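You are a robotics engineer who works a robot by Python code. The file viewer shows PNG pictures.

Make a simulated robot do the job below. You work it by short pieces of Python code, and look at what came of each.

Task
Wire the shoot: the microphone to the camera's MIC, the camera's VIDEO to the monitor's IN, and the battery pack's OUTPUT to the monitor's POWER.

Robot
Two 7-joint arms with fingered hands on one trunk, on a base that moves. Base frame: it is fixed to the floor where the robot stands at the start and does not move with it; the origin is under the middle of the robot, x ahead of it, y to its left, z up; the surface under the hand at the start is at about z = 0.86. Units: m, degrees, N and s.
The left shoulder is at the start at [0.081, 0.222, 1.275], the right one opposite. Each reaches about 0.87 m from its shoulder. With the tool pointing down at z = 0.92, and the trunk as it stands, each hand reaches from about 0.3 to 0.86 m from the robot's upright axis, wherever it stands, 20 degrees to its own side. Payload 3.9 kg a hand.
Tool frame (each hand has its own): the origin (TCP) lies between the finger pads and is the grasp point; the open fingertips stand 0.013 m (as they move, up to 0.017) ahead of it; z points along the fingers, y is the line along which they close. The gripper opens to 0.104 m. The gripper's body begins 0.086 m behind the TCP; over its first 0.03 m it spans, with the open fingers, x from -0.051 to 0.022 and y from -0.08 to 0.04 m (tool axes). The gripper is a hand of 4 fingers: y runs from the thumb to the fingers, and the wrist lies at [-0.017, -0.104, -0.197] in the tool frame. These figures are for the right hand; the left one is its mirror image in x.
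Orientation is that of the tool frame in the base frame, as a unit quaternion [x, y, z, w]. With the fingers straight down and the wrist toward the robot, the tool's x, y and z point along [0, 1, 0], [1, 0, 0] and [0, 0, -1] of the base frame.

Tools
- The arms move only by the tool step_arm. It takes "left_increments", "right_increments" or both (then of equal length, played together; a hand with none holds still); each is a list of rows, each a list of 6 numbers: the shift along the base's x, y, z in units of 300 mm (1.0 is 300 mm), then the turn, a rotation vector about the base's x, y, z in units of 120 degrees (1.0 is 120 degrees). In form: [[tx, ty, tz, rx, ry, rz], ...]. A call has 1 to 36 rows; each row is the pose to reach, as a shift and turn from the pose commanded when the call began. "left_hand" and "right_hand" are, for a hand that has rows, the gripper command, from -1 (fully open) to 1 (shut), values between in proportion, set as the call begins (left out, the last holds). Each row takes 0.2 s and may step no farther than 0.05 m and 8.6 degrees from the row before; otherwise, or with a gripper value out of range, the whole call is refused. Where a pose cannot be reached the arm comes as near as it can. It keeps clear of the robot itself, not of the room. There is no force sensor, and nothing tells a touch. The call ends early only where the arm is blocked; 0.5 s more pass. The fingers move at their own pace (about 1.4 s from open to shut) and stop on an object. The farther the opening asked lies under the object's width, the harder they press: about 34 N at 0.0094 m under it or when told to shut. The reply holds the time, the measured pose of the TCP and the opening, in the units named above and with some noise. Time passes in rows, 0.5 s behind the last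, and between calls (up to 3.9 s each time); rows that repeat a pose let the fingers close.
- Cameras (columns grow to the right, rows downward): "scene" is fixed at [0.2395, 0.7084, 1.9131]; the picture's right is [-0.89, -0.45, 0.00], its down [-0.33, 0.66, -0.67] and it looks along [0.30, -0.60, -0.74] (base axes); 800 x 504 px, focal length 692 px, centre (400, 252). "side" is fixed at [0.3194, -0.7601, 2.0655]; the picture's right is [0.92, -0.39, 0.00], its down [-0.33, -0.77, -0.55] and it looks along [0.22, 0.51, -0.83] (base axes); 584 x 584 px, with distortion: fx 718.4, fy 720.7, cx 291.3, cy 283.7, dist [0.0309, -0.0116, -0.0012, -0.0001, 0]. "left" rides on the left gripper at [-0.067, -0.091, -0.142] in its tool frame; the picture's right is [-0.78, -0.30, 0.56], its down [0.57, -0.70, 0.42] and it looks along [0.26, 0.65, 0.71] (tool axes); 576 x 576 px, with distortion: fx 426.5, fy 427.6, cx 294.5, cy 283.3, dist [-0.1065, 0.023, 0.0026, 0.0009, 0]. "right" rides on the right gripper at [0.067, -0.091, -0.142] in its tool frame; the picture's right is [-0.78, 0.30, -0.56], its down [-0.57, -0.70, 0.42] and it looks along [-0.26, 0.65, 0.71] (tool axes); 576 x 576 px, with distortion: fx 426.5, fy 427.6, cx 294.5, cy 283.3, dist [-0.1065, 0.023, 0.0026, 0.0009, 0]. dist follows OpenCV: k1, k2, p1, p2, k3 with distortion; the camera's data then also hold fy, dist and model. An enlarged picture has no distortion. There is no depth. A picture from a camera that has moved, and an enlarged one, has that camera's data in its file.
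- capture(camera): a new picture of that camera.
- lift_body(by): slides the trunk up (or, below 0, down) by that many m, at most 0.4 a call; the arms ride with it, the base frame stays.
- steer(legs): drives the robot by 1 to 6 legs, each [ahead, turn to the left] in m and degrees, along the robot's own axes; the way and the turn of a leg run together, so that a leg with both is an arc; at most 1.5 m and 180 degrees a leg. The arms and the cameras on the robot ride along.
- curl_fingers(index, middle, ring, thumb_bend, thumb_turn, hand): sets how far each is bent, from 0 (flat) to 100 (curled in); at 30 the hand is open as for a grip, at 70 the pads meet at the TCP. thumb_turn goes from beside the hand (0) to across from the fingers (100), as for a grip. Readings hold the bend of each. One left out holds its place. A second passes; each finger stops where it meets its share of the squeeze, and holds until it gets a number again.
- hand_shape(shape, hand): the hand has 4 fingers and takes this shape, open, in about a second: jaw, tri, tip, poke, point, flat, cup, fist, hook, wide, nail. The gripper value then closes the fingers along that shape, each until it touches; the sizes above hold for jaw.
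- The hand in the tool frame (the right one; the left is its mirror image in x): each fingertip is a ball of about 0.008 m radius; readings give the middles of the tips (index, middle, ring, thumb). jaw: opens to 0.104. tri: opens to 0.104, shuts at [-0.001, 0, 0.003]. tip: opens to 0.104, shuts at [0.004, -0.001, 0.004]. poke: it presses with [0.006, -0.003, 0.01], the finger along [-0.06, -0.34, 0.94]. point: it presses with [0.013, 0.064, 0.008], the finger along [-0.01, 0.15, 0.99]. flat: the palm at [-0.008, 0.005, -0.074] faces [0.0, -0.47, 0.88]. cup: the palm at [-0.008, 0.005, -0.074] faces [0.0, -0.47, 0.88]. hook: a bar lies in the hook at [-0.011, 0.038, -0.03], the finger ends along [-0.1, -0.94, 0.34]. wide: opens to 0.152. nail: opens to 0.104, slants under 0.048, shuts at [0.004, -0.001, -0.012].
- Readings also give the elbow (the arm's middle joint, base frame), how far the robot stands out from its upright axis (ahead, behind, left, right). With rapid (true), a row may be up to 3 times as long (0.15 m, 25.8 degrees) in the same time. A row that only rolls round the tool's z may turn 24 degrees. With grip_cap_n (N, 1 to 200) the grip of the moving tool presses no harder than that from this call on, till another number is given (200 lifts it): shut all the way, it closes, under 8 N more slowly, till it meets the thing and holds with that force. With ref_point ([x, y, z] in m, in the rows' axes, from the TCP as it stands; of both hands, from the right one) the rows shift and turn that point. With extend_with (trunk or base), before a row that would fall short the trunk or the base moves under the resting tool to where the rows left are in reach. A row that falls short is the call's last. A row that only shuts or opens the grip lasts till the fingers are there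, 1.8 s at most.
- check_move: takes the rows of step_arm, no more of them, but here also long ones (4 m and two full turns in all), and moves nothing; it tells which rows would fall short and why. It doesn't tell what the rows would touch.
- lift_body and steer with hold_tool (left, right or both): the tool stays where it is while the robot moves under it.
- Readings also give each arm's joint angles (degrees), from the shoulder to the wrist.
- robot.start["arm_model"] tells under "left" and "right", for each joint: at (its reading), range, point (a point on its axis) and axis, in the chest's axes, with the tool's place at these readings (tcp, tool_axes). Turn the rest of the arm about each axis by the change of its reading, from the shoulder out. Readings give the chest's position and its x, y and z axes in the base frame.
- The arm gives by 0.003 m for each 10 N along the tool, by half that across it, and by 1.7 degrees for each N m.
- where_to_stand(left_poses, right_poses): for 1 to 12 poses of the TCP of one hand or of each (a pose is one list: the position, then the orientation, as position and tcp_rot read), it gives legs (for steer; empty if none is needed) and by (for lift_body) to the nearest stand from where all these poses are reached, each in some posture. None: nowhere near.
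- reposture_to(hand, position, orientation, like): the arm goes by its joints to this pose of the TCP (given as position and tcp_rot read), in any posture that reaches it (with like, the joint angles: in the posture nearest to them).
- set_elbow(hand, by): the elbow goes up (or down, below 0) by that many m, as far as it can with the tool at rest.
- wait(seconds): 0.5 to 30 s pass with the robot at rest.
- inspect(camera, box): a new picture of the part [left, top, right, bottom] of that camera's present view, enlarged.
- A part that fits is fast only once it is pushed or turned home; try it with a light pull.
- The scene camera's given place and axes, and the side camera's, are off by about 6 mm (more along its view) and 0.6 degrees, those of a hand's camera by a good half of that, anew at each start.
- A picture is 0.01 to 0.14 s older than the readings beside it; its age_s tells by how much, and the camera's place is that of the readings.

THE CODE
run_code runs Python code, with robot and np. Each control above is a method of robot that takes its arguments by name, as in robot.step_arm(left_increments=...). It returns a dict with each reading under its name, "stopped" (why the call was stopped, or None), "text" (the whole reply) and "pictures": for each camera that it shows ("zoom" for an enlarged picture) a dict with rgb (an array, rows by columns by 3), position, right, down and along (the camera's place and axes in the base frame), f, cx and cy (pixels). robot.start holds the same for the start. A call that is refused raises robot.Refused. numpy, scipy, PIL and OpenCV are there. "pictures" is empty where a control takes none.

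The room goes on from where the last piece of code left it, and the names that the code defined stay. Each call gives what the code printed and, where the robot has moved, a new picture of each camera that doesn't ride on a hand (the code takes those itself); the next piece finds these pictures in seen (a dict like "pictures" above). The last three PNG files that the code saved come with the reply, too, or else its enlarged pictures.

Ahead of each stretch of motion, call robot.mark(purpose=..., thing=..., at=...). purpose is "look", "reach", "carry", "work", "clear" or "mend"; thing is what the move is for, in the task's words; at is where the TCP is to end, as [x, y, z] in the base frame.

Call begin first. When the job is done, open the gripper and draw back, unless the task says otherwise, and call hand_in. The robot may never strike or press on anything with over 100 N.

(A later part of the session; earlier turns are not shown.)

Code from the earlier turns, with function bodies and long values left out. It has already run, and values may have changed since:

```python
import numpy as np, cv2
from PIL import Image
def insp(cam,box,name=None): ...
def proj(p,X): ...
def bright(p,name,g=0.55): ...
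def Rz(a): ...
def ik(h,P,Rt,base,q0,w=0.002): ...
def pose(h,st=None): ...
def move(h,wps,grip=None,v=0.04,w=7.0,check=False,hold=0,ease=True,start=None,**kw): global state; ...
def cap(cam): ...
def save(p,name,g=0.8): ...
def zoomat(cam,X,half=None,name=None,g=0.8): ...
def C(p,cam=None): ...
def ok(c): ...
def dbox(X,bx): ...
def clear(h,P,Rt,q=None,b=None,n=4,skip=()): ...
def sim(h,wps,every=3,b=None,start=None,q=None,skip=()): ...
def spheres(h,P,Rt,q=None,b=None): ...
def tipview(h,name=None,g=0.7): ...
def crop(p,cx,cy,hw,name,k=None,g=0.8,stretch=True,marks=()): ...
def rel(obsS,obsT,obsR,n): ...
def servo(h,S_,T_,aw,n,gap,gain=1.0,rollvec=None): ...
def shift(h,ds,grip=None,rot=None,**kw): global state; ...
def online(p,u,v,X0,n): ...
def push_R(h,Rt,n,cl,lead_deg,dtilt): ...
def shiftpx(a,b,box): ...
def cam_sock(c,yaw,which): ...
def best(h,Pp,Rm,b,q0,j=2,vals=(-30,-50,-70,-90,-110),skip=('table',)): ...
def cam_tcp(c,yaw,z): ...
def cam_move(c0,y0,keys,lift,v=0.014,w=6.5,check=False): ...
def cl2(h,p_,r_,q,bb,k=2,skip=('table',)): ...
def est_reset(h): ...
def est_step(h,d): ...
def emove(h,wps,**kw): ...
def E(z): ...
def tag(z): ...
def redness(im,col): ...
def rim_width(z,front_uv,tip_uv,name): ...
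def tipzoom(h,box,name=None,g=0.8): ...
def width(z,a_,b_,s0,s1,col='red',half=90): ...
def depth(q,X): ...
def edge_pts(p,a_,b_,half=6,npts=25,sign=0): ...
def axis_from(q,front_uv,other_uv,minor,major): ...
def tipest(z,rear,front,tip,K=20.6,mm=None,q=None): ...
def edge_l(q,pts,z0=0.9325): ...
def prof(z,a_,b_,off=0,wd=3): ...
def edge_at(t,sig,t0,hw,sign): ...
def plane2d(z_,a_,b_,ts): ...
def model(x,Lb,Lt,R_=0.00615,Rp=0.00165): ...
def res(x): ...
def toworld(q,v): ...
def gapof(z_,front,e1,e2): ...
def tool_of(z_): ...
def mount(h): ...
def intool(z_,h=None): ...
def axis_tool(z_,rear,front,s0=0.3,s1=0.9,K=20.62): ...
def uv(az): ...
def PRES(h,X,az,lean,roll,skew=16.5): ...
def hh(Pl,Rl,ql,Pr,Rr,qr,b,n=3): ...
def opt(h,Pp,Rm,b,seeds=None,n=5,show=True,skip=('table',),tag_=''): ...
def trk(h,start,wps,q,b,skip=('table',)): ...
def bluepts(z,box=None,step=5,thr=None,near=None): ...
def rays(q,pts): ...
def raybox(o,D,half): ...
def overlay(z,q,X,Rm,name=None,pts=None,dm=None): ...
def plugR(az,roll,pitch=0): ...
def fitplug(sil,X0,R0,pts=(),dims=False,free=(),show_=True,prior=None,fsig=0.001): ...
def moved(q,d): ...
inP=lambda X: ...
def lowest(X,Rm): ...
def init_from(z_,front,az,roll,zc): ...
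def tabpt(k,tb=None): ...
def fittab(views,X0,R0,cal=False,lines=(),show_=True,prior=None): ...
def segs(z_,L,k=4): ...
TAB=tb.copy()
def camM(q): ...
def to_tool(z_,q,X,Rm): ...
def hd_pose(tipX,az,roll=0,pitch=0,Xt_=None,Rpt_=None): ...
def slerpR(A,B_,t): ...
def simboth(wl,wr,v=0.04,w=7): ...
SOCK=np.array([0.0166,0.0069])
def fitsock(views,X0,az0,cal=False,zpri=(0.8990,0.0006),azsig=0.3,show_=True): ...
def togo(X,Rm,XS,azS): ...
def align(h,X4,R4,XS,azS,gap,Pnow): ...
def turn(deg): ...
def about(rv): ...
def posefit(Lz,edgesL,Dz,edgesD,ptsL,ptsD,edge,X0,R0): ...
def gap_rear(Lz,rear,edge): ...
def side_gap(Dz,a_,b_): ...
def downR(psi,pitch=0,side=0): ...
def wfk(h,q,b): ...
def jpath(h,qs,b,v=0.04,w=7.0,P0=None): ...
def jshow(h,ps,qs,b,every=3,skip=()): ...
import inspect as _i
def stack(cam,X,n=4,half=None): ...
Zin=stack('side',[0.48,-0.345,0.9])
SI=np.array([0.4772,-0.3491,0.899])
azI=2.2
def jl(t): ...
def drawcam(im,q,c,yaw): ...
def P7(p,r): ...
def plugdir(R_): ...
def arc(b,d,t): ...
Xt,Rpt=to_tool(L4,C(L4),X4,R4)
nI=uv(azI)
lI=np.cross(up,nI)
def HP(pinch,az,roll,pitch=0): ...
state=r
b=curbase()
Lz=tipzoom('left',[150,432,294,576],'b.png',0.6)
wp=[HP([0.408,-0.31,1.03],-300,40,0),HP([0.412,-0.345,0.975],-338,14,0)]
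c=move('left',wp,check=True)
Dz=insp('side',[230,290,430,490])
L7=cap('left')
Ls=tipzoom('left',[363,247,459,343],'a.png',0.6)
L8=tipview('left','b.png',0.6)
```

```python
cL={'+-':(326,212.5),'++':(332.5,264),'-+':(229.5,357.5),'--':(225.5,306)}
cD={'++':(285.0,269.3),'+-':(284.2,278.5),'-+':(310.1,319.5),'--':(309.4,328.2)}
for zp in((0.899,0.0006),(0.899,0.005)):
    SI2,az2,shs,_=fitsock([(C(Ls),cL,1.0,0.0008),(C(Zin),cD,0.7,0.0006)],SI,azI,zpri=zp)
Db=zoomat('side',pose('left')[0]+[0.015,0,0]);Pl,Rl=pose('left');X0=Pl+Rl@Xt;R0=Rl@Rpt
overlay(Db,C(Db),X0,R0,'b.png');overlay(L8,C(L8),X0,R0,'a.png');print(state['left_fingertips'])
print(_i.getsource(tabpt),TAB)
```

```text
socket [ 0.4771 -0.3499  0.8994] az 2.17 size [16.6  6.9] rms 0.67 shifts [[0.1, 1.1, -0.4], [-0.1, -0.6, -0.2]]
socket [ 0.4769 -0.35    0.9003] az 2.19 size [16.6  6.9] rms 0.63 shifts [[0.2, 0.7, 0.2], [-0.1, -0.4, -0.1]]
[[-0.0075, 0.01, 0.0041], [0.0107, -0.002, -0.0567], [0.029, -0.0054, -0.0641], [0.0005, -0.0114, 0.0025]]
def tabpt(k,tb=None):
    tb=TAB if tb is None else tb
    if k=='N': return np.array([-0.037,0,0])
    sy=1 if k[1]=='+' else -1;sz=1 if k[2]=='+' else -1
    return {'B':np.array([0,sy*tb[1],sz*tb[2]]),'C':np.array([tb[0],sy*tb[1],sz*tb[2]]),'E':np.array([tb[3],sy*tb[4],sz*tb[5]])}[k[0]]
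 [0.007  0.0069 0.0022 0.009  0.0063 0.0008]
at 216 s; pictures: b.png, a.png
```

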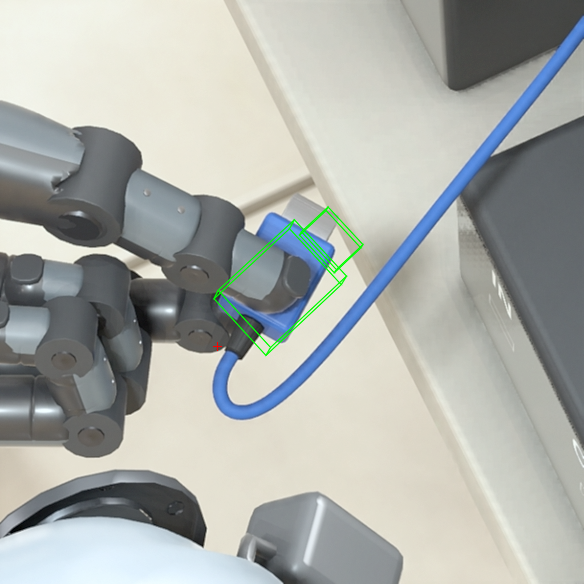

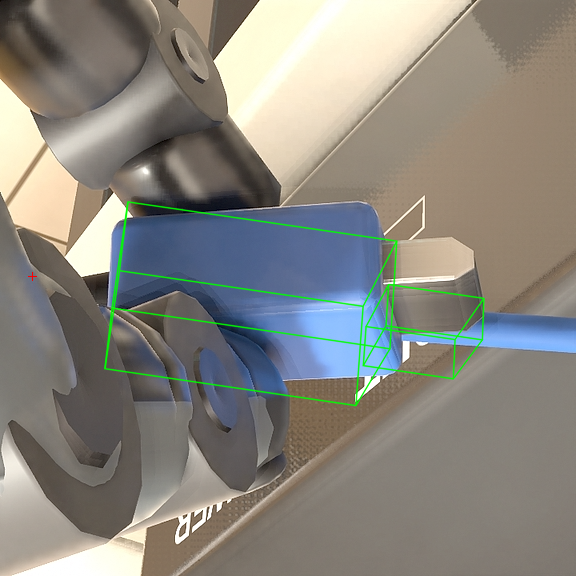

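```python
SI=np.array([0.4771,-0.3499,0.8994]);azI=2.2
pL=bluepts(L8,near=(280,270),box=(90,190,405,400));pL=pL[((pL[:,0]>295)&(pL[:,0]<400)&(pL[:,1]>345))|(pL[:,1]<290)]
pD=bluepts(Db,near=(275,235),box=(210,200,345,345))
X4,R4,_,sh=fitplug([(C(L8),pL,1e-4),(C(Db),pD,3e-4)],X0+[0,0.004,0],Rz(15)@R0,free=(1,))
overlay(L8,C(L8),X4,R4,'a.png',pL);overlay(Db,moved(C(Db),sh[0]),X4,R4,'b.png',pD)
Xt,Rpt=to_tool(L8,C(L8),X4,R4);ft=np.array(state['left_fingertips']);print(Xt,Rpt,'tips in plug frame',np.round((ft[[0,3]]-Xt)@Rpt*1e3,1))
print('tilt',np.degrees(np.arcsin(Rpt[2,0])))
q_=np.array(state['left_joint angles'])
for g in(-0.016,0,0.004,0.009):
    pp=hd_pose(SI+nI*g,azI,0);q_,e=ik('left',*pp,b,q_);print(g,np.round(q_),round(e,4),clear('left',*pp,q_,b,5))
print({k:np.round(v[0],3) for k,v in spheres('left',*pp).items()})
```

```text
shoulder [ 0.4276 -0.3322  0.9743] az 40.6 pitch -0.8 roll 12.2 dims [27.5545 20.2664 11.3197  1.021 ] inliers [0.56, 0.53] shifts [ 0.2 -0.3 -0.1]
[-0.0199 -0.0076  0.011 ] [[-0.8611 -0.3241  0.3917]
 [-0.3796 -0.1026 -0.9195]
 [ 0.3382 -0.9404 -0.0347]] tips in plug frame [[-19.7   0.6 -11.1]
 [-19.    1.8  11.8]]
tilt 19.76501925049894
-0.016 [  66.   23. -117.   82.  -37.  -27.  -24.] 0.0001 [(0.009, 'hcam', 'bat'), (0.029, 'j6', 'bat'), (0.031, 'fore0.85', 'bat'), (0.034, 'idxpip', 'table'), (0.036, 'thumb', 'mon')]
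0 [  65.   25. -116.   81.  -40.  -24.  -23.] 0.0 [(-0.007, 'hcam', 'bat'), (0.011, 'j6', 'bat'), (0.018, 'idxpip', 'table'), (0.019, 'fore0.85', 'bat'), (0.022, 'thumb', 'mon')]
0.004 [  65.   25. -115.   80.  -41.  -24.  -22.] 0.0 [(-0.011, 'hcam', 'bat'), (0.007, 'j6', 'bat'), (0.014, 'idxpip', 'table'), (0.016, 'fore0.85', 'bat'), (0.018, 'thumb', 'mon')]
0.009 [  65.   25. -115.   80.  -42.  -23.  -22.] 0.0 [(-0.016, 'hcam', 'bat'), (0.002, 'j6', 'bat'), (0.009, 'idxpip', 'table'), (0.013, 'fore0.85', 'bat'), (0.014, 'thumb', 'mon')]
{'wrist': array([ 0.404, -0.159,  1.01 ]), 'flange': array([ 0.41 , -0.222,  0.964]), 'heel': array([ 0.425, -0.248,  0.943]), 'palm': array([ 0.389, -0.261,  0.916]), 'knuck': array([ 0.416, -0.268,  0.873]), 'ringk': array([ 0.38 , -0.283,  0.892]), 'hcam': array([ 0.489, -0.176,  0.963]), 'thumb': array([ 0.452, -0.296,  0.938]), 'ringpip': array([ 0.401, -0.332,  0.891]), 'idxpip': array([ 0.435, -0.315,  0.86 ])}
at 216 s; pictures: a.png, b.png
```

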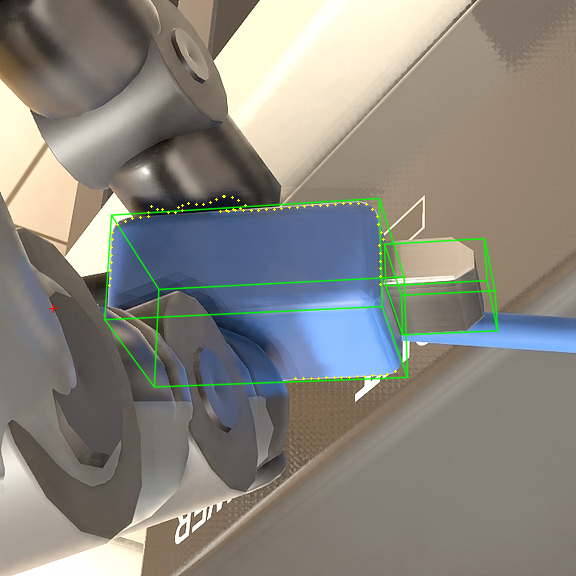

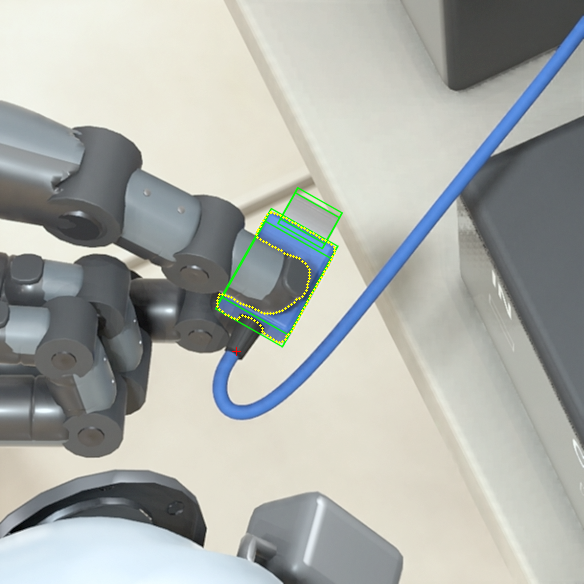

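```python
Pl,Rl=pose('left')
wp=[(Pl+[-0.027,-0.024,-0.004],Rz(12)@Rl)]
sim('left',wp,2);c=move('left',wp,check=True);assert ok(c)
robot.mark(purpose='mend',thing='blue lead caught on the battery corner',at=[float(x) for x in wp[0][0]])
r=move('left',wp,v=0.01,grip=1,grip_cap_n=24)
Dz=insp('side',[230,290,430,490]);bright(Dz,'a.png',0.6);L9=tipview('left','b.png',0.6);print(state['left_fingertips'])
```

```text
0 [  82    6 -111   95   29  -71  -30] 0.0 elb [ 0.45 -0.03  1.29] [(0.11, 'idxpip', 'mon'), (0.118, 'idxpip', 'table'), (0.126, 'thumb', 'mon')]
2 [  81   -3 -109   86   34  -76  -28] 0.0 elb [ 0.42 -0.05  1.27] [(0.13, 'idxpip', 'mon'), (0.134, 'idxpip', 'table'), (0.141, 'ringpip', 'mon')]
3 rows: every row is in reach
left fingertips at the last pose, as now bent (base frame): [[0.383, -0.366, 0.961], [0.326, -0.363, 0.993], [0.317, -0.378, 1.004], [0.387, -0.369, 0.984]]
t 217.3 stopped None base [0.0599, 0.0213, -29.3] chest z 1.339
  left [0.3817, -0.3681, 0.9729] [0.566, -0.547, 0.552, -0.276] open 0.0046 q [80.3, -2.2, -107.8, 87.0, 33.4, -77.1, -28.9] elbow [0.4196, -0.0492, 1.2684]
[[-0.0075, 0.01, 0.0041], [0.0107, -0.002, -0.0567], [0.029, -0.0054, -0.0641], [0.0021, -0.0109, 0.0033]]
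at 217 s; pictures: scene, side, a.png, b.png
```

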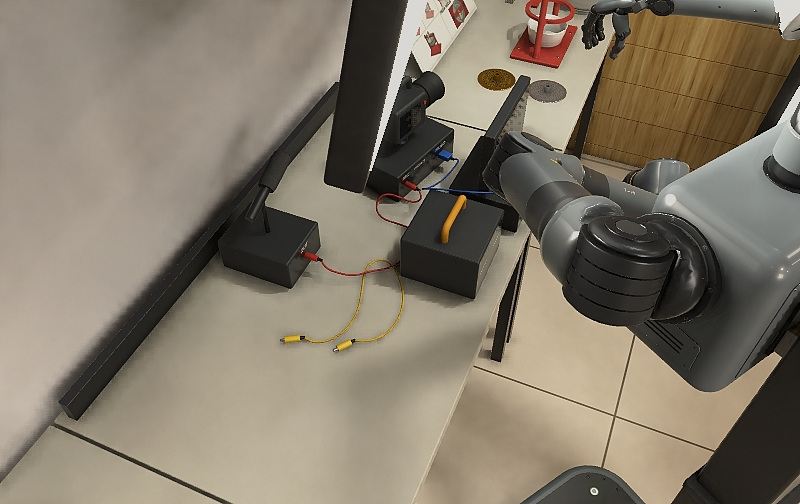

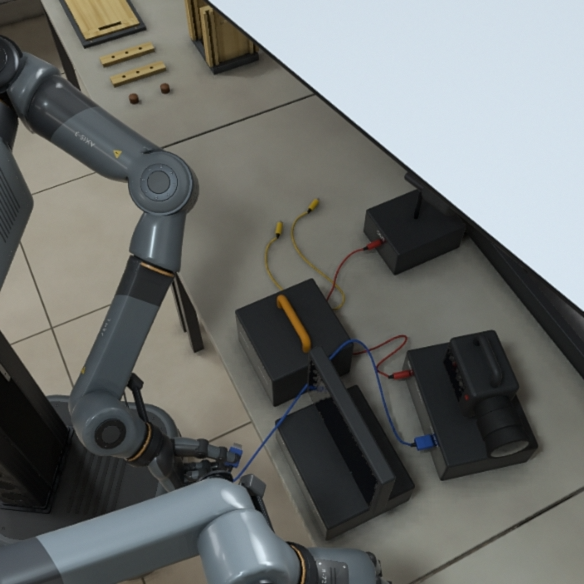

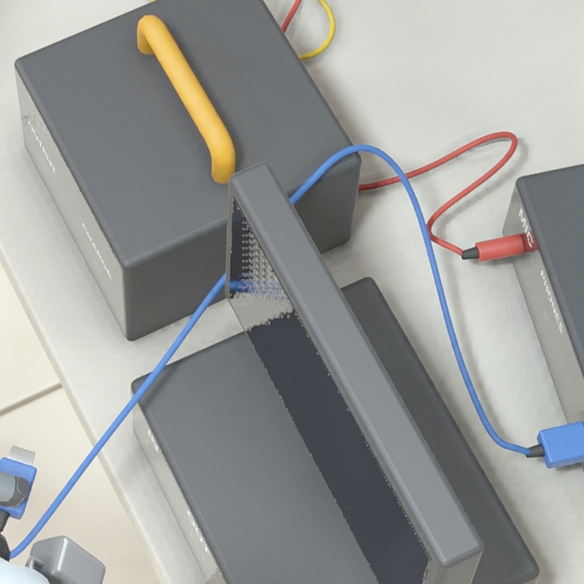

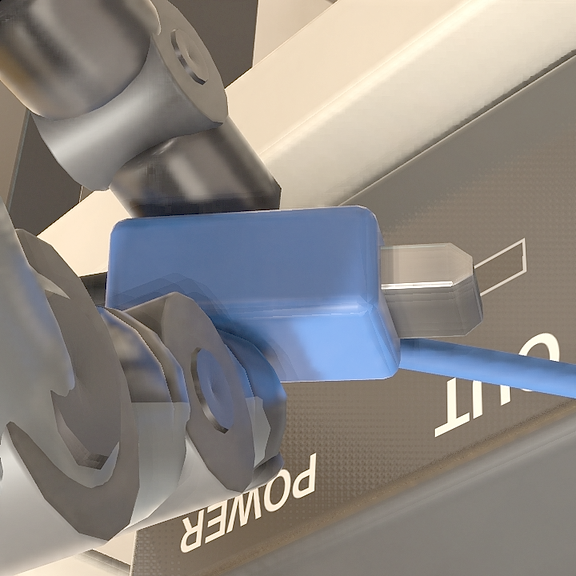

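```python
Pl,Rl=pose('left')
wp=[(Pl+[-0.02,-0.012,-0.004],Rz(4)@Rl)]
c=move('left',wp,check=True);assert ok(c)
robot.mark(purpose='mend',thing='blue lead caught on the battery corner',at=[float(x) for x in wp[0][0]])
r=move('left',wp,v=0.008)
Dz=insp('side',[230,290,430,490]);bright(Dz,'a.png',0.6);L9=tipview('left','b.png',0.6);print(state['left_fingertips'])
```

```text
1 rows: every row is in reach
left fingertips at the last pose, as now bent (base frame): [[0.362, -0.378, 0.957], [0.306, -0.379, 0.989], [0.297, -0.394, 1.0], [0.366, -0.381, 0.98]]
t 218.7 stopped None base [0.0599, 0.0213, -29.3] chest z 1.3421
  left [0.3618, -0.382, 0.9693] [0.585, -0.526, 0.542, -0.295] open 0.0046 q [72.7, -8.6, -103.4, 78.0, 29.9, -82.1, -32.3] elbow [0.3914, -0.0546, 1.234]
[[-0.0075, 0.01, 0.0041], [0.0107, -0.002, -0.0567], [0.029, -0.0054, -0.0641], [0.0021, -0.0109, 0.0033]]
at 219 s; pictures: scene, side, a.png, b.png
```

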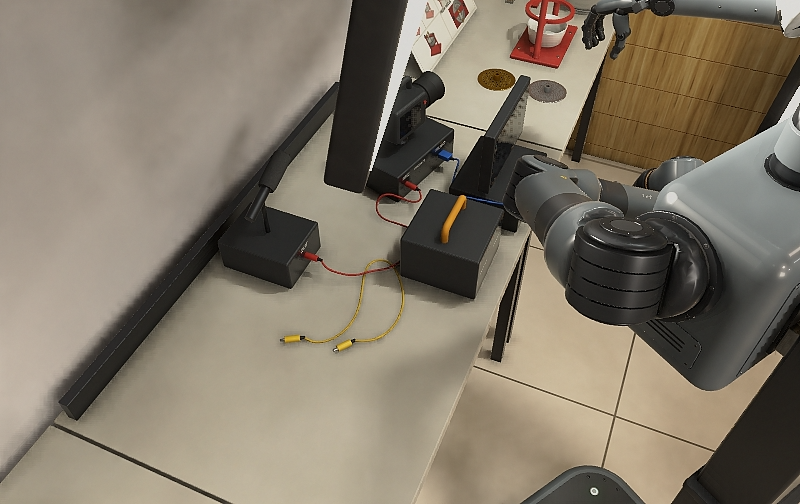

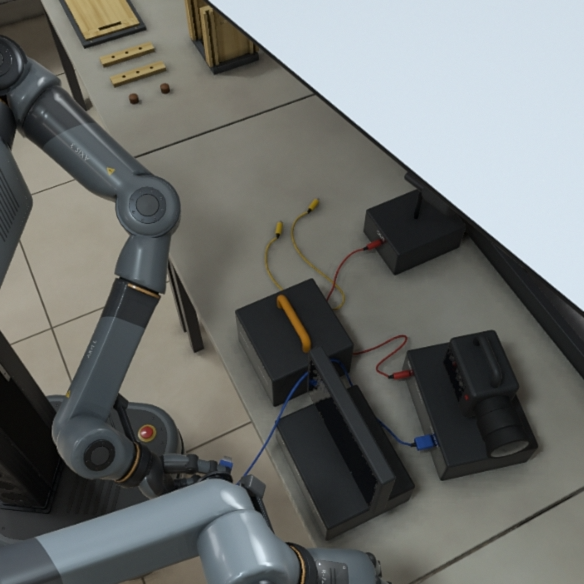

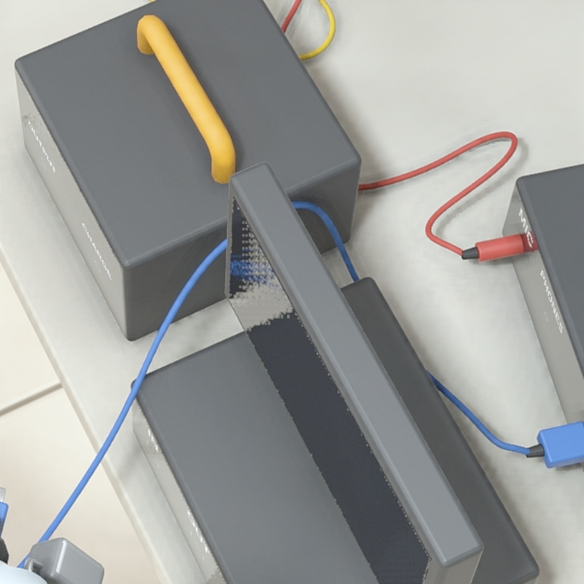

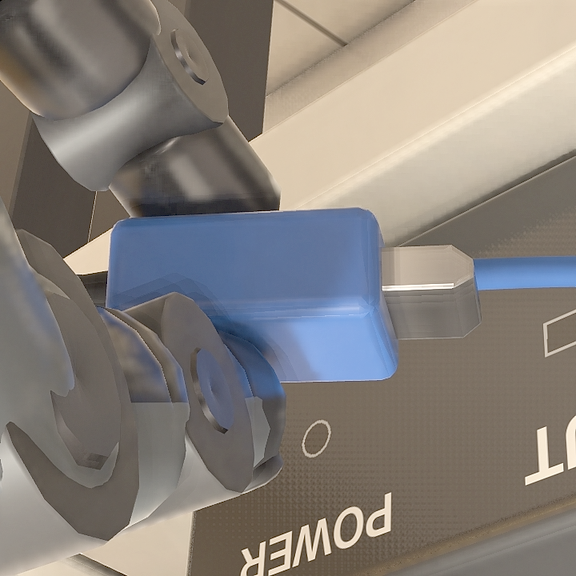

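```python
Lpw=tipzoom('left',[287,347,383,443]);Pl,Rl=pose('left')
wp=[(np.array([0.378,-0.33,0.965]),Rz(-5)@Rl),(np.array([0.405,-0.275,0.945]),Rz(-16)@Rl)]
sim('left',wp,2);c=move('left',wp,check=True);assert ok(c)
robot.mark(purpose='carry',thing='blue plug for the monitor IN',at=[float(x) for x in wp[-1][0]])
r=move('left',wp,v=0.022)
Dz=insp('side',[200,290,400,490]);bright(Dz,'a.png',0.6);L10=cap('left');save(L10,'b.png',0.6)
```

```text
0 [  73   -5 -104   83   28  -82  -32] 0.0 elb [ 0.41 -0.04  1.24] [(0.144, 'idxpip', 'table'), (0.145, 'idxpip', 'mon'), (0.153, 'ringpip', 'mon')]
2 [  73    9 -110  101   21  -79  -30] 0.0 elb [0.46 0.01 1.25] [(0.117, 'idxpip', 'table'), (0.122, 'idxpip', 'mon'), (0.131, 'thumb', 'mon')]
4 [  73   18 -115  108   13  -73  -30] 0.0 elb [0.49 0.04 1.26] [(0.089, 'idxpip', 'table'), (0.107, 'thumb', 'bat'), (0.114, 'idxpip', 'mon')]
5 rows: every row is in reach
left fingertips at the last pose, as now bent (base frame): [[0.407, -0.272, 0.933], [0.352, -0.257, 0.965], [0.34, -0.269, 0.975], [0.409, -0.276, 0.956]]
t 221.1 stopped None base [0.0599, 0.0213, -29.3] chest z 1.3418
  left [0.402, -0.2758, 0.9459] [-0.508, 0.601, -0.577, 0.217] open 0.0035 q [68.3, 19.0, -112.0, 107.6, 10.5, -74.4, -34.8] elbow [0.4876, 0.0533, 1.2375]
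at 221 s; pictures: scene, side, a.png, b.png
```

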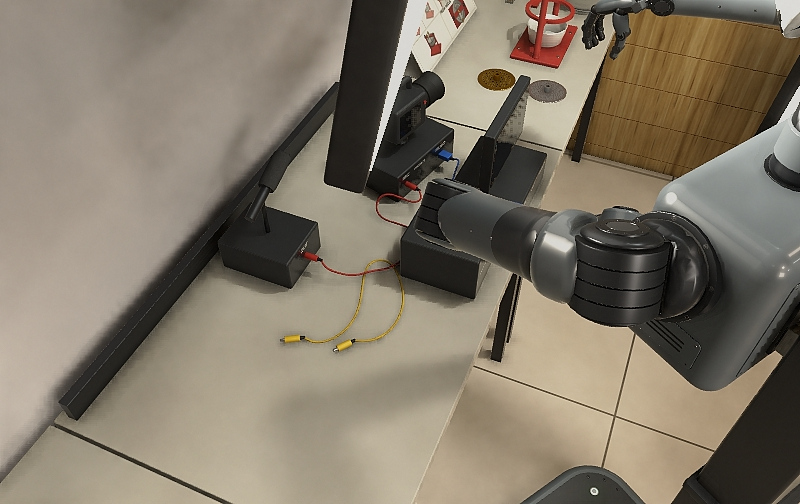

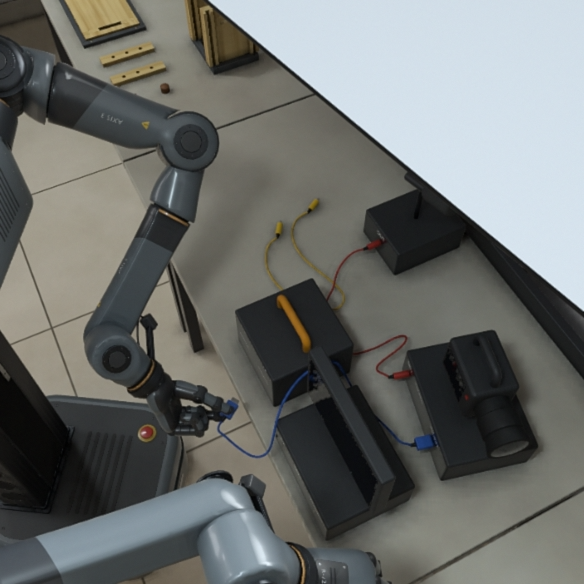

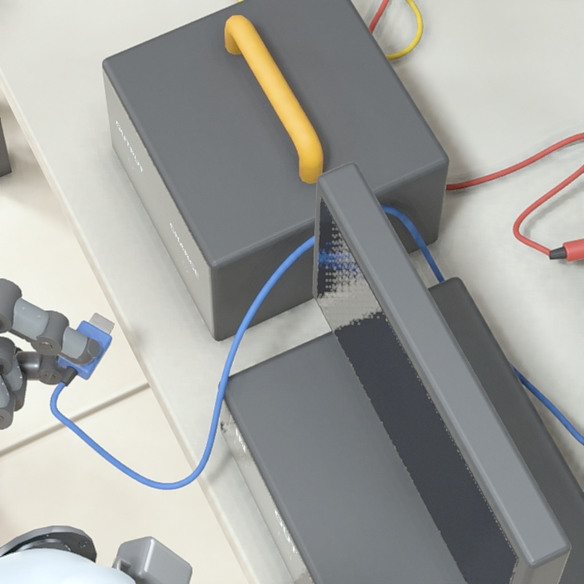

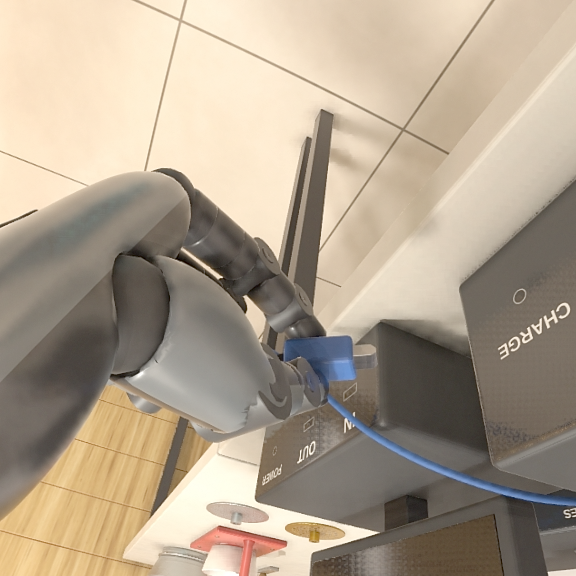

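```python
Lch=tipzoom('left',[472,248,568,344]);Pl,Rl=pose('left')
wp=[(np.array([0.398,-0.19,0.965]),Rz(4)@Rl)]
sim('left',wp,2);c=move('left',wp,check=True);assert ok(c)
robot.mark(purpose='mend',thing='blue lead hanging in front of IN',at=[float(x) for x in wp[-1][0]])
r=move('left',wp,v=0.022)
Dz=insp('side',[180,280,380,480]);bright(Dz,'a.png',0.6);L10=cap('left');L10['cam']='left';save(L10,'b.png',0.6)
```

```text
0 [  68   21 -113  111   10  -76  -34] 0.0 elb [0.49 0.06 1.24] [(0.094, 'idxpip', 'table'), (0.11, 'thumb', 'bat'), (0.121, 'ringpip', 'mon')]
2 [  67   28 -116  122    5  -83  -30] 0.0 elb [0.5  0.1  1.24] [(0.102, 'idxpip', 'table'), (0.114, 'thumb', 'bat'), (0.125, 'idxpip', 'bat')]
3 [  67   29 -116  123    4  -84  -29] 0.0 elb [0.51 0.1  1.24] [(0.103, 'idxpip', 'table'), (0.115, 'thumb', 'bat'), (0.125, 'idxpip', 'bat')]
4 rows: every row is in reach
left fingertips at the last pose, as now bent (base frame): [[0.402, -0.186, 0.951], [0.346, -0.174, 0.984], [0.334, -0.188, 0.994], [0.405, -0.189, 0.974]]
t 222.8 stopped None base [0.0599, 0.0213, -29.3] chest z 1.3418
  left [0.3994, -0.1896, 0.9659] [-0.528, 0.581, -0.572, 0.238] open 0.0038 q [66.5, 29.4, -116.2, 123.4, 3.8, -83.8, -29.9] elbow [0.5062, 0.106, 1.2429]
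at 223 s; pictures: scene, side, a.png, b.png
```

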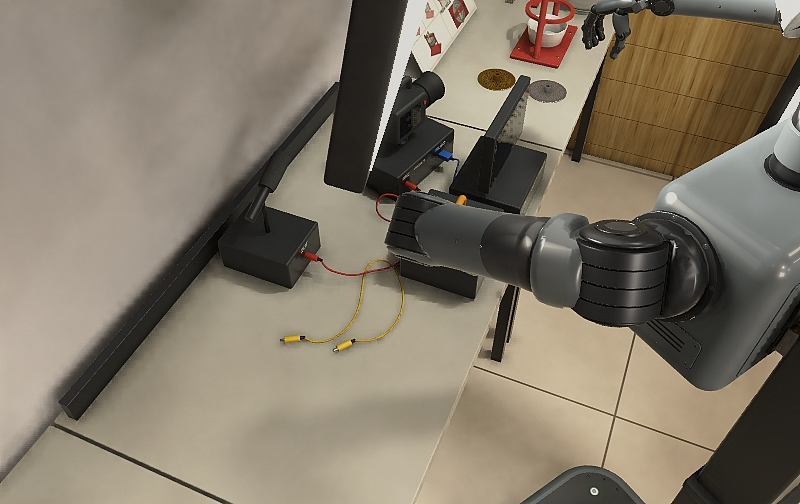

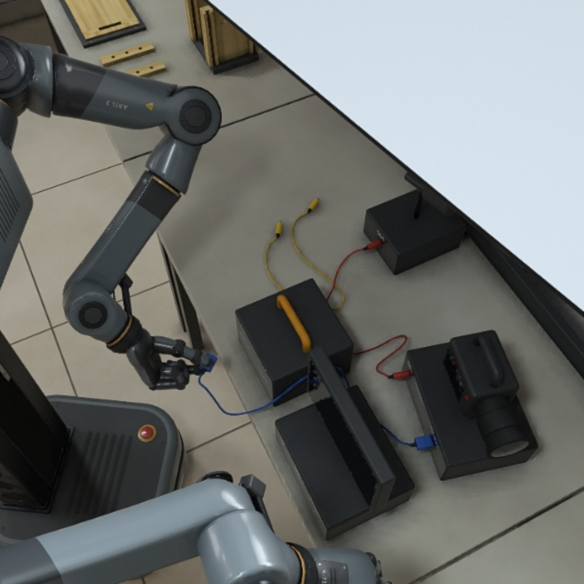

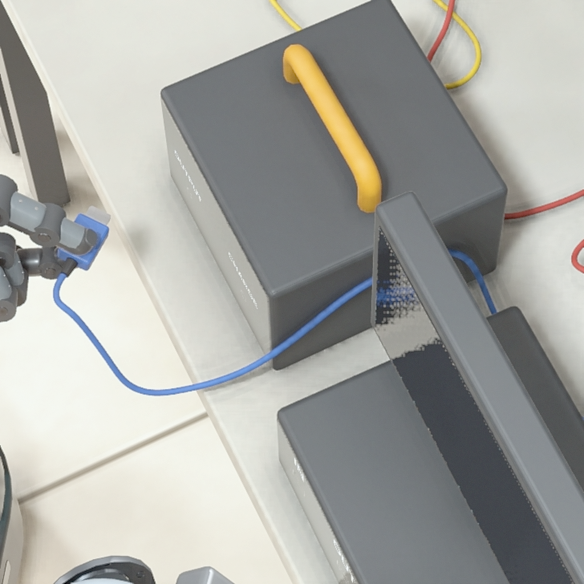

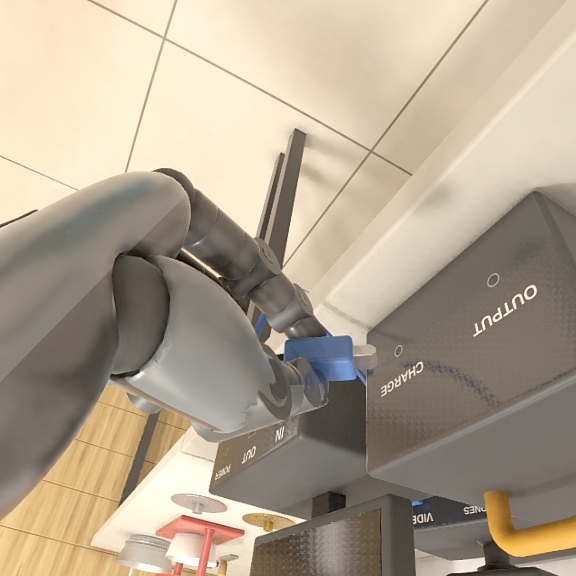

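```python
Lout=tipzoom('left',[445,232,541,328],'c.png',0.6)
L11=tipview('left');Pl,Rl=pose('left');X0=Pl+Rl@Xt;R0=Rl@Rpt;Db=zoomat('side',X0)
Image.fromarray(np.hstack([(255*(L11['rgb']/255)**0.6).astype(np.uint8),(255*(Db['rgb'][4:580,4:580]/255)**0.6).astype(np.uint8)])).save('a.png')
crop(L11,400,290,110,'b.png',g=0.7)
```

```text
b.png origin 290 180 scale 3
at 223 s; pictures: c.png, a.png, b.png
```

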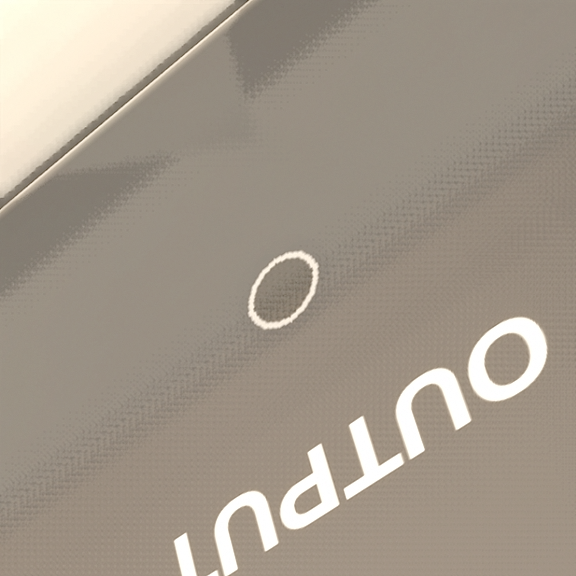

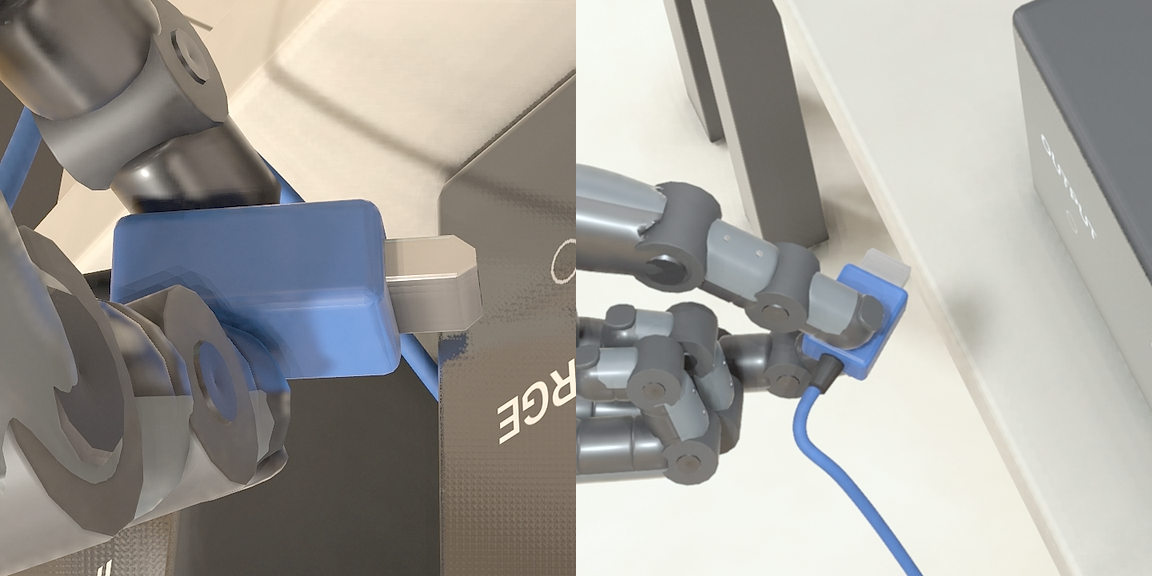

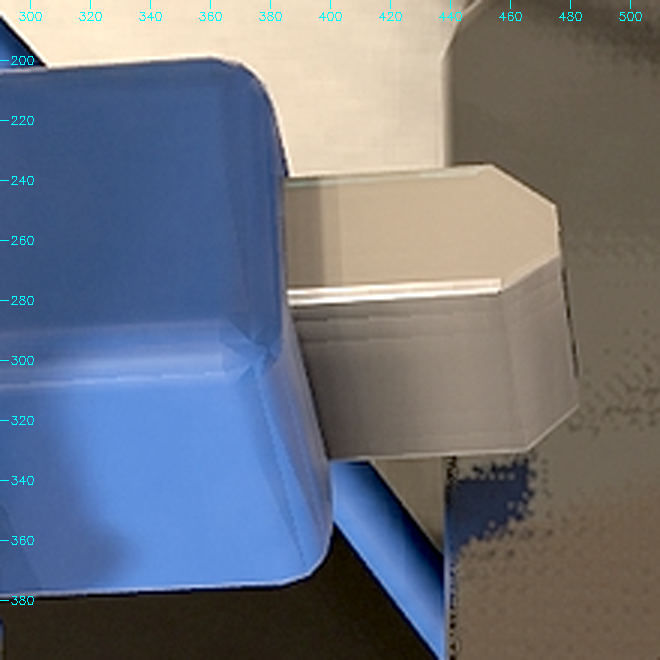

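```python
ptsL={'C+-':(453.5,235),'E+-':(475,248.5),'E++':(476,266),'C++':(457,275.5),'C-+':(465,330.5),'E-+':(483,315.5)}
edL=[((290,203.5),(350,199.5)),((295,378),(380,375)),((114,228),(112,290))]
crop(Db,295,320,80,'b.png')
edD=[((335,303),(300,372)),((268,274),(256,298))]
X4,R4,sh,_,_=fittab([(C(L11),ptsL,1.2,0.0006),(C(Db),{},1.2,0.0006)],X0,R0,lines=[(0,segs(L11,edL,5),0.7e-4),(1,segs(Db,[((334,304),(299,372))],6),1.5e-4)])
overlay(L11,moved(C(L11),sh[0]),X4,R4,'a.png');overlay(Db,moved(C(Db),sh[1]),X4,R4,'c.png')
Xt,Rpt=to_tool(L11,moved(C(L11),sh[0]),X4,R4);ft=np.array(state['left_fingertips']);print(Xt,Rpt,'tips in plug frame',np.round((ft[[0,3]]-Xt)@Rpt*1e3,1));print('tilt',np.degrees(np.arcsin(Rpt[2,0])))
q_=np.array(state['left_joint angles'])
for g,yw in((-0.012,8),(0,8),(0.004,8),(0.009,10)):
    pp=hd_pose(SI+nI*g,azI+yw,0);q_,e=ik('left',*pp,b,q_);print(g,np.round(q_),round(e,4),clear('left',*pp,q_,b,4))
```

```text
b.png origin 215 240 scale 4
shoulder [ 0.419  -0.1759  0.9612] az 43.2 pitch -1.8 roll 9.7 rms 0.55 shifts [[-0.0, 0.2, 0.1], [0.0, -0.2, -0.1]] 
[-0.0193 -0.0063  0.0125] [[-0.8584 -0.3628  0.3627]
 [-0.3605 -0.0766 -0.9296]
 [ 0.365  -0.9287 -0.065 ]] tips in plug frame [[-19.2   1.7 -11.6]
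 [-20.2   1.1  11.3]]
tilt 21.40763657263985
-0.012 [  68.   19. -119.   85.  -19.  -39.  -32.] 0.0 [(0.035, 'hcam', 'bat'), (0.035, 'idxpip', 'table'), (0.04, 'thumb', 'mon'), (0.056, 'idxpip', 'mon')]
0 [  68.   20. -119.   84.  -20.  -37.  -32.] 0.0 [(0.023, 'hcam', 'bat'), (0.023, 'idxpip', 'table'), (0.029, 'thumb', 'mon'), (0.044, 'idxpip', 'mon')]
0.004 [  68.   20. -119.   84.  -21.  -36.  -31.] 0.0 [(0.019, 'hcam', 'bat'), (0.019, 'idxpip', 'table'), (0.025, 'thumb', 'mon'), (0.04, 'idxpip', 'mon')]
0.009 [  68.   20. -119.   84.  -19.  -38.  -32.] 0.0 [(0.015, 'idxpip', 'table'), (0.02, 'hcam', 'bat'), (0.022, 'thumb', 'mon'), (0.036, 'idxpip', 'mon')]
at 223 s; pictures: b.png, a.png, c.png
```

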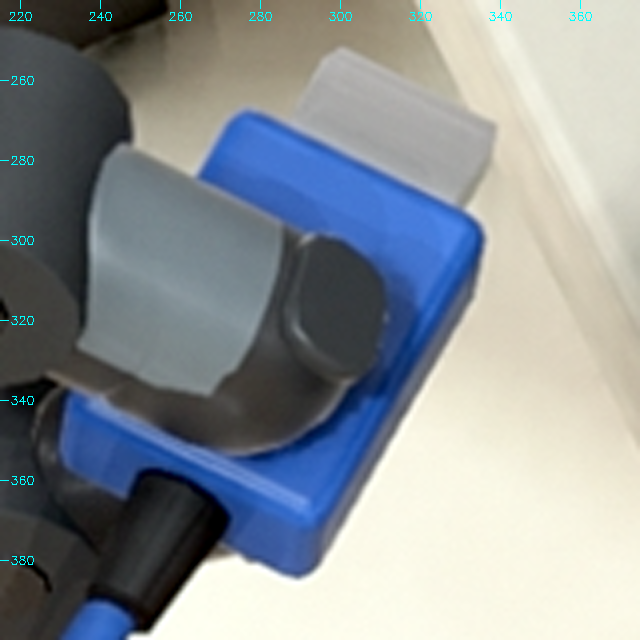

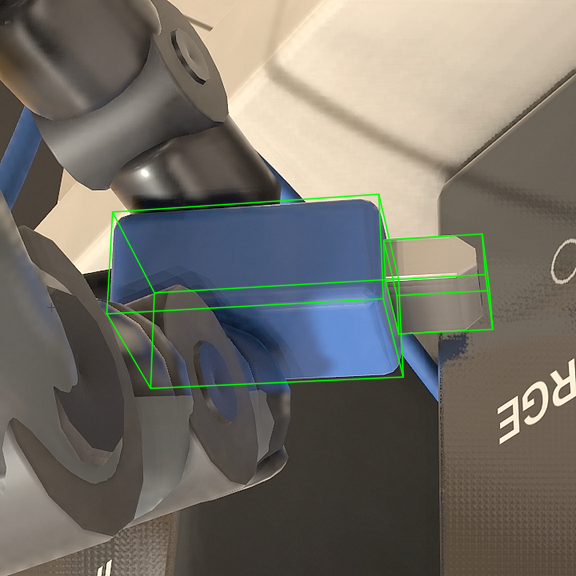

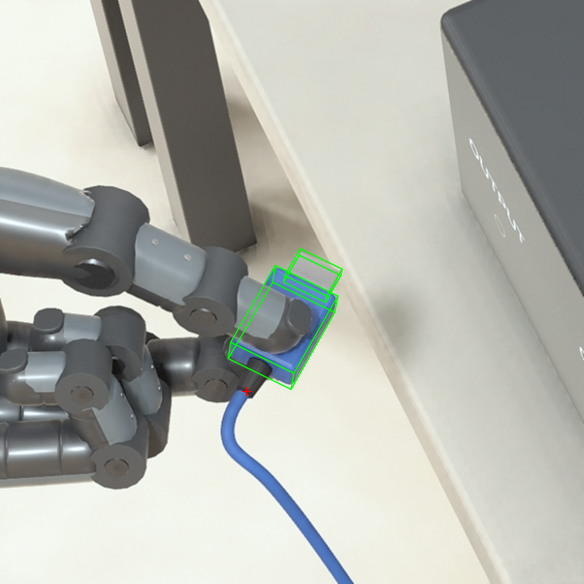

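```python
PRE=hd_pose(SI-nI*0.009-lI*0.0008,azI+6,0)
wp=[hd_pose([0.437,-0.27,0.945],28,6),hd_pose([0.455,-0.342,0.914],12,1),PRE]
sim('left',wp,2);c=move('left',wp,check=True);assert ok(c)
robot.mark(purpose='carry',thing='blue plug to the monitor IN',at=[float(x) for x in PRE[0]])
r=move('left',wp,v=0.025,w=6)
Dz=zoomat('side',SI-nI*0.015,name='b.png',g=0.6);Lz=tipzoom('left',[280,290,424,434],'a.png',0.6)
```

```text
0 [  67   28 -116  121    4  -81  -31] 0.0 elb [0.5  0.1  1.24] [(0.1, 'idxpip', 'table'), (0.112, 'thumb', 'bat'), (0.123, 'idxpip', 'bat')]
2 [  70   22 -117  109    1  -67  -37] 0.0 elb [0.5  0.07 1.25] [(0.082, 'idxpip', 'table'), (0.101, 'thumb', 'bat'), (0.106, 'idxpip', 'mon')]
4 [  70   20 -118   95  -10  -49  -37] 0.0 elb [0.49 0.06 1.24] [(0.057, 'idxpip', 'table'), (0.068, 'thumb', 'mon'), (0.069, 'hcam', 'bat')]
6 [  67   21 -118   85  -22  -36  -34] 0.0 elb [0.49 0.07 1.23] [(0.026, 'hcam', 'bat'), (0.03, 'idxpip', 'table'), (0.036, 'thumb', 'mon')]
7 rows: every row is in reach
left fingertips at the last pose, as now bent (base frame): [[0.44, -0.352, 0.887], [0.4, -0.307, 0.91], [0.381, -0.309, 0.919], [0.44, -0.353, 0.91]]
t 225.2 stopped None base [0.0599, 0.0213, -29.3] chest z 1.3413
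  left [0.4371, -0.3508, 0.8998] [0.314, -0.662, 0.679, -0.048] open 0.0036 q [66.7, 20.9, -117.8, 84.9, -21.4, -35.1, -34.2] elbow [0.4872, 0.0669, 1.2294]
at 225 s; pictures: scene, side, b.png, a.png
```

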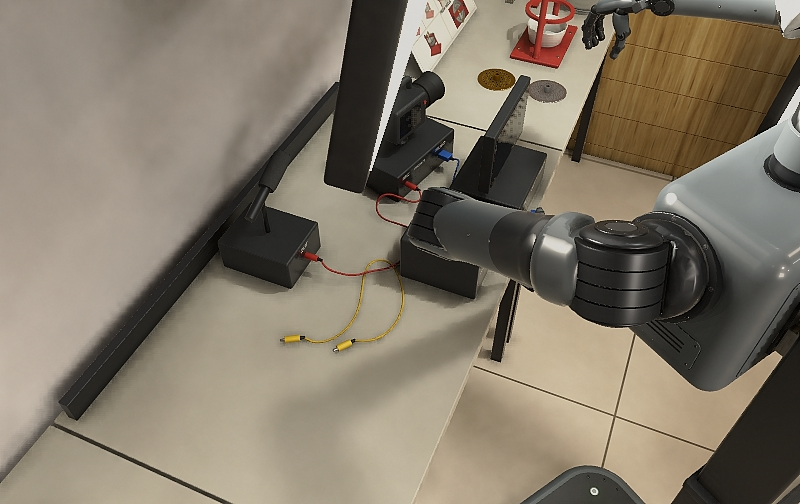

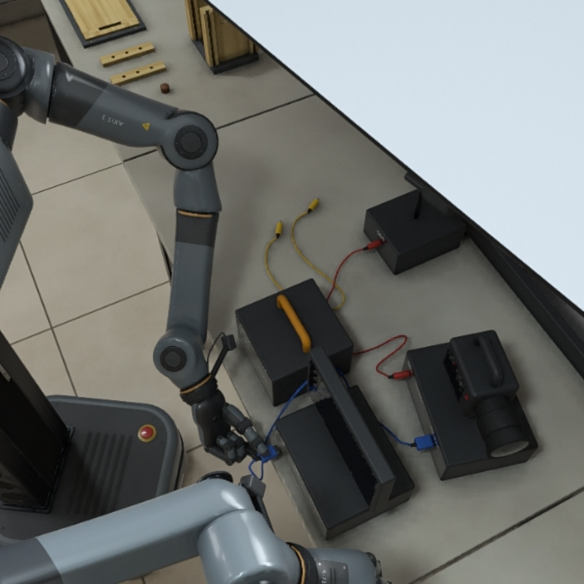

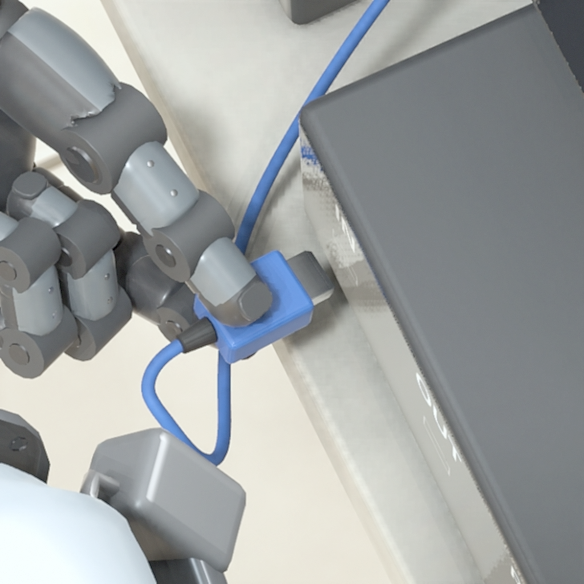

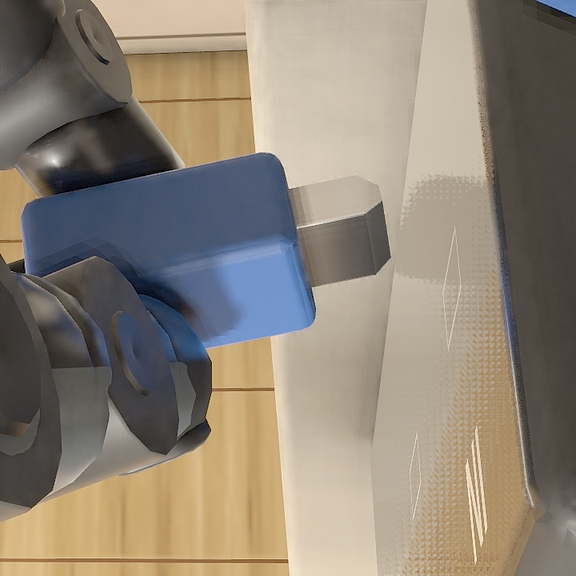

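```python
crop(Lz,385,265,105,'a.png',g=0.7);Dz=stack('side',SI-nI*0.015,4);crop(Dz,310,280,70,'b.png',g=0.8);print(state['left_fingertips'])
```

```text
a.png origin 280 160 scale 3
b.png origin 240 210 scale 5
[[-0.0077, 0.0112, 0.0046], [0.0111, -0.0018, -0.058], [0.03, -0.0044, -0.0651], [-0.0005, -0.0121, 0.0028]]
at 225 s; pictures: a.png, b.png
```

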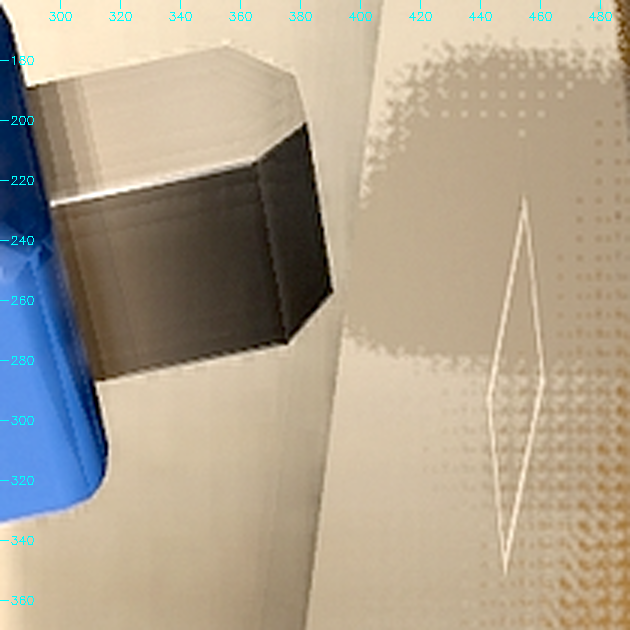

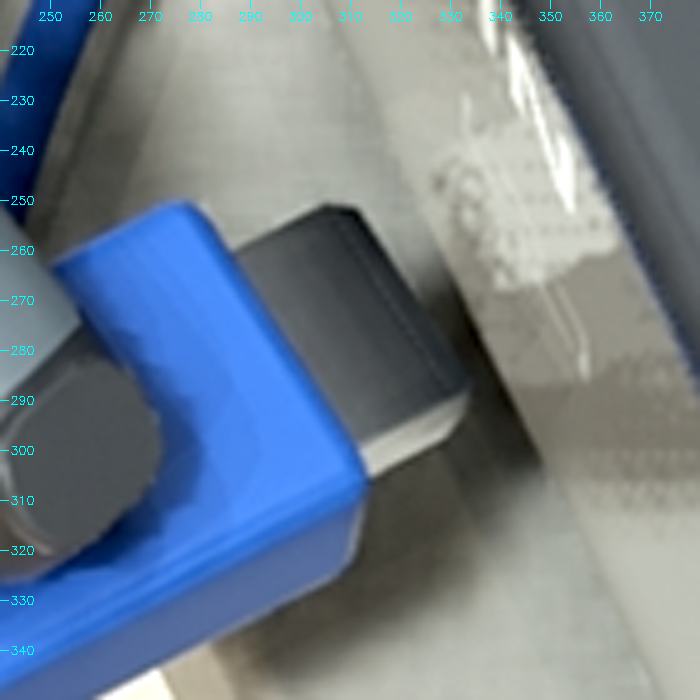

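```python
sL={'+-':(454.5,225),'++':(461.3,287),'-+':(448,352),'--':(442.3,293)}
qD=C(Dz);print({k:np.round(proj(qD,SI+plugR(azI,0)@np.array([0,SOCK[0]/2*(1 if k[0]=='+' else -1),SOCK[1]/2*(1 if k[1]=='+' else -1)])),1) for k in sL})
SI3,az3,shs,_=fitsock([(C(Ls),cL,1.0,0.0008),(C(Zin),cD,0.7,0.0004),(C(Lz),sL,1.0,0.0008)],SI,azI)
qL=moved(C(Lz),shs[2]);qD=moved(C(Dz),shs[1])
ptsL={'C+-':(356,175.5),'E+-':(377.5,185),'E++':(381.5,201),'C++':(365.5,213.5),'C-+':(376,274),'E-+':(391,257)}
ptsD={'C++':(305.5,250.5),'E++':(311.5,251.5),'E-+':(334,287),'C-+':(329.5,289.5),'C--':(329.5,297.5)}
Pl,Rl=pose('left');X0=Pl+Rl@Xt;R0=Rl@Rpt
X4,R4,sh,_,_=fittab([(qL,ptsL,1.2,0.0002),(qD,ptsD,1.2,0.0002)],X0,R0,lines=[(0,segs(Lz,[((60,194),(250,156)),((215,346),(300,331)),((22,222),(26,268))],5),0.7e-4),(1,segs(Dz,[((254,260),(272,251.5)),((245,357),(305,326))],4),1.5e-4)])
SI=SI3;togo(X4,R4,SI,azI)
overlay(Lz,moved(qL,sh[0]),X4,R4,'a.png');overlay(Dz,moved(qD,sh[1]),X4,R4,'b.png')
Xt,Rpt=to_tool(Lz,moved(qL,sh[0]),X4,R4);ft=np.array(state['left_fingertips']);print(Xt,'tips in plug frame',np.round((ft[[0,3]]-Xt)@Rpt*1e3,1));print('tilt',np.degrees(np.arcsin(Rpt[2,0])))
q_=np.array(state['left_joint angles'])
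for g,yw in((0,5),(0,8),(0.004,8),(0.009,10)):
    pp=hd_pose(SI+nI*g,azI+yw,0);q_,e=ik('left',*pp,b,q_);print(g,yw,np.round(q_),round(e,4),clear('left',*pp,q_,b,4))
```

```text
{'+-': array([333.6, 238.1]), '++': array([333.3, 229.2]), '-+': array([358.1, 280.3]), '--': array([358.3, 289.1])}
socket [ 0.477  -0.3498  0.8995] az 2.15 size [16.6  6.9] rms 0.76 shifts [[0.1, 1.1, -0.3], [-0.2, -0.5, -0.2], [0.6, 0.9, 0.2]]
shoulder [ 0.4618 -0.3498  0.8939] az 9.1 pitch -8.1 roll -1.6 rms 0.83 shifts [[-0.0, -0.0, 0.0], [0.0, 0.0, -0.0]] 
to go n,l,z [ 6.3  -1.65  6.88]
[-0.0211 -0.0038  0.0129] tips in plug frame [[-18.5   2.5 -11.1]
 [-20.4   2.4  13.3]]
tilt 20.641097630609195
0 5 [  70.   19. -122.   85.  -17.  -39.  -40.] 0.0 [(0.016, 'idxpip', 'table'), (0.024, 'hcam', 'bat'), (0.032, 'thumb', 'mon'), (0.037, 'knuck', 'table')]
0 8 [  70.   17. -121.   85.  -14.  -42.  -41.] 0.0 [(0.018, 'idxpip', 'table'), (0.032, 'hcam', 'bat'), (0.034, 'thumb', 'mon'), (0.039, 'idxpip', 'mon')]
0.004 8 [  70.   18. -121.   85.  -14.  -42.  -40.] 0.0 [(0.014, 'idxpip', 'table'), (0.028, 'hcam', 'bat'), (0.03, 'thumb', 'mon'), (0.035, 'idxpip', 'mon')]
0.009 10 [  70.   17. -121.   84.  -12.  -43.  -41.] 0.0 [(0.01, 'idxpip', 'table'), (0.027, 'thumb', 'mon'), (0.029, 'hcam', 'bat'), (0.032, 'idxpip', 'mon')]
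at 225 s; pictures: a.png, b.png
```

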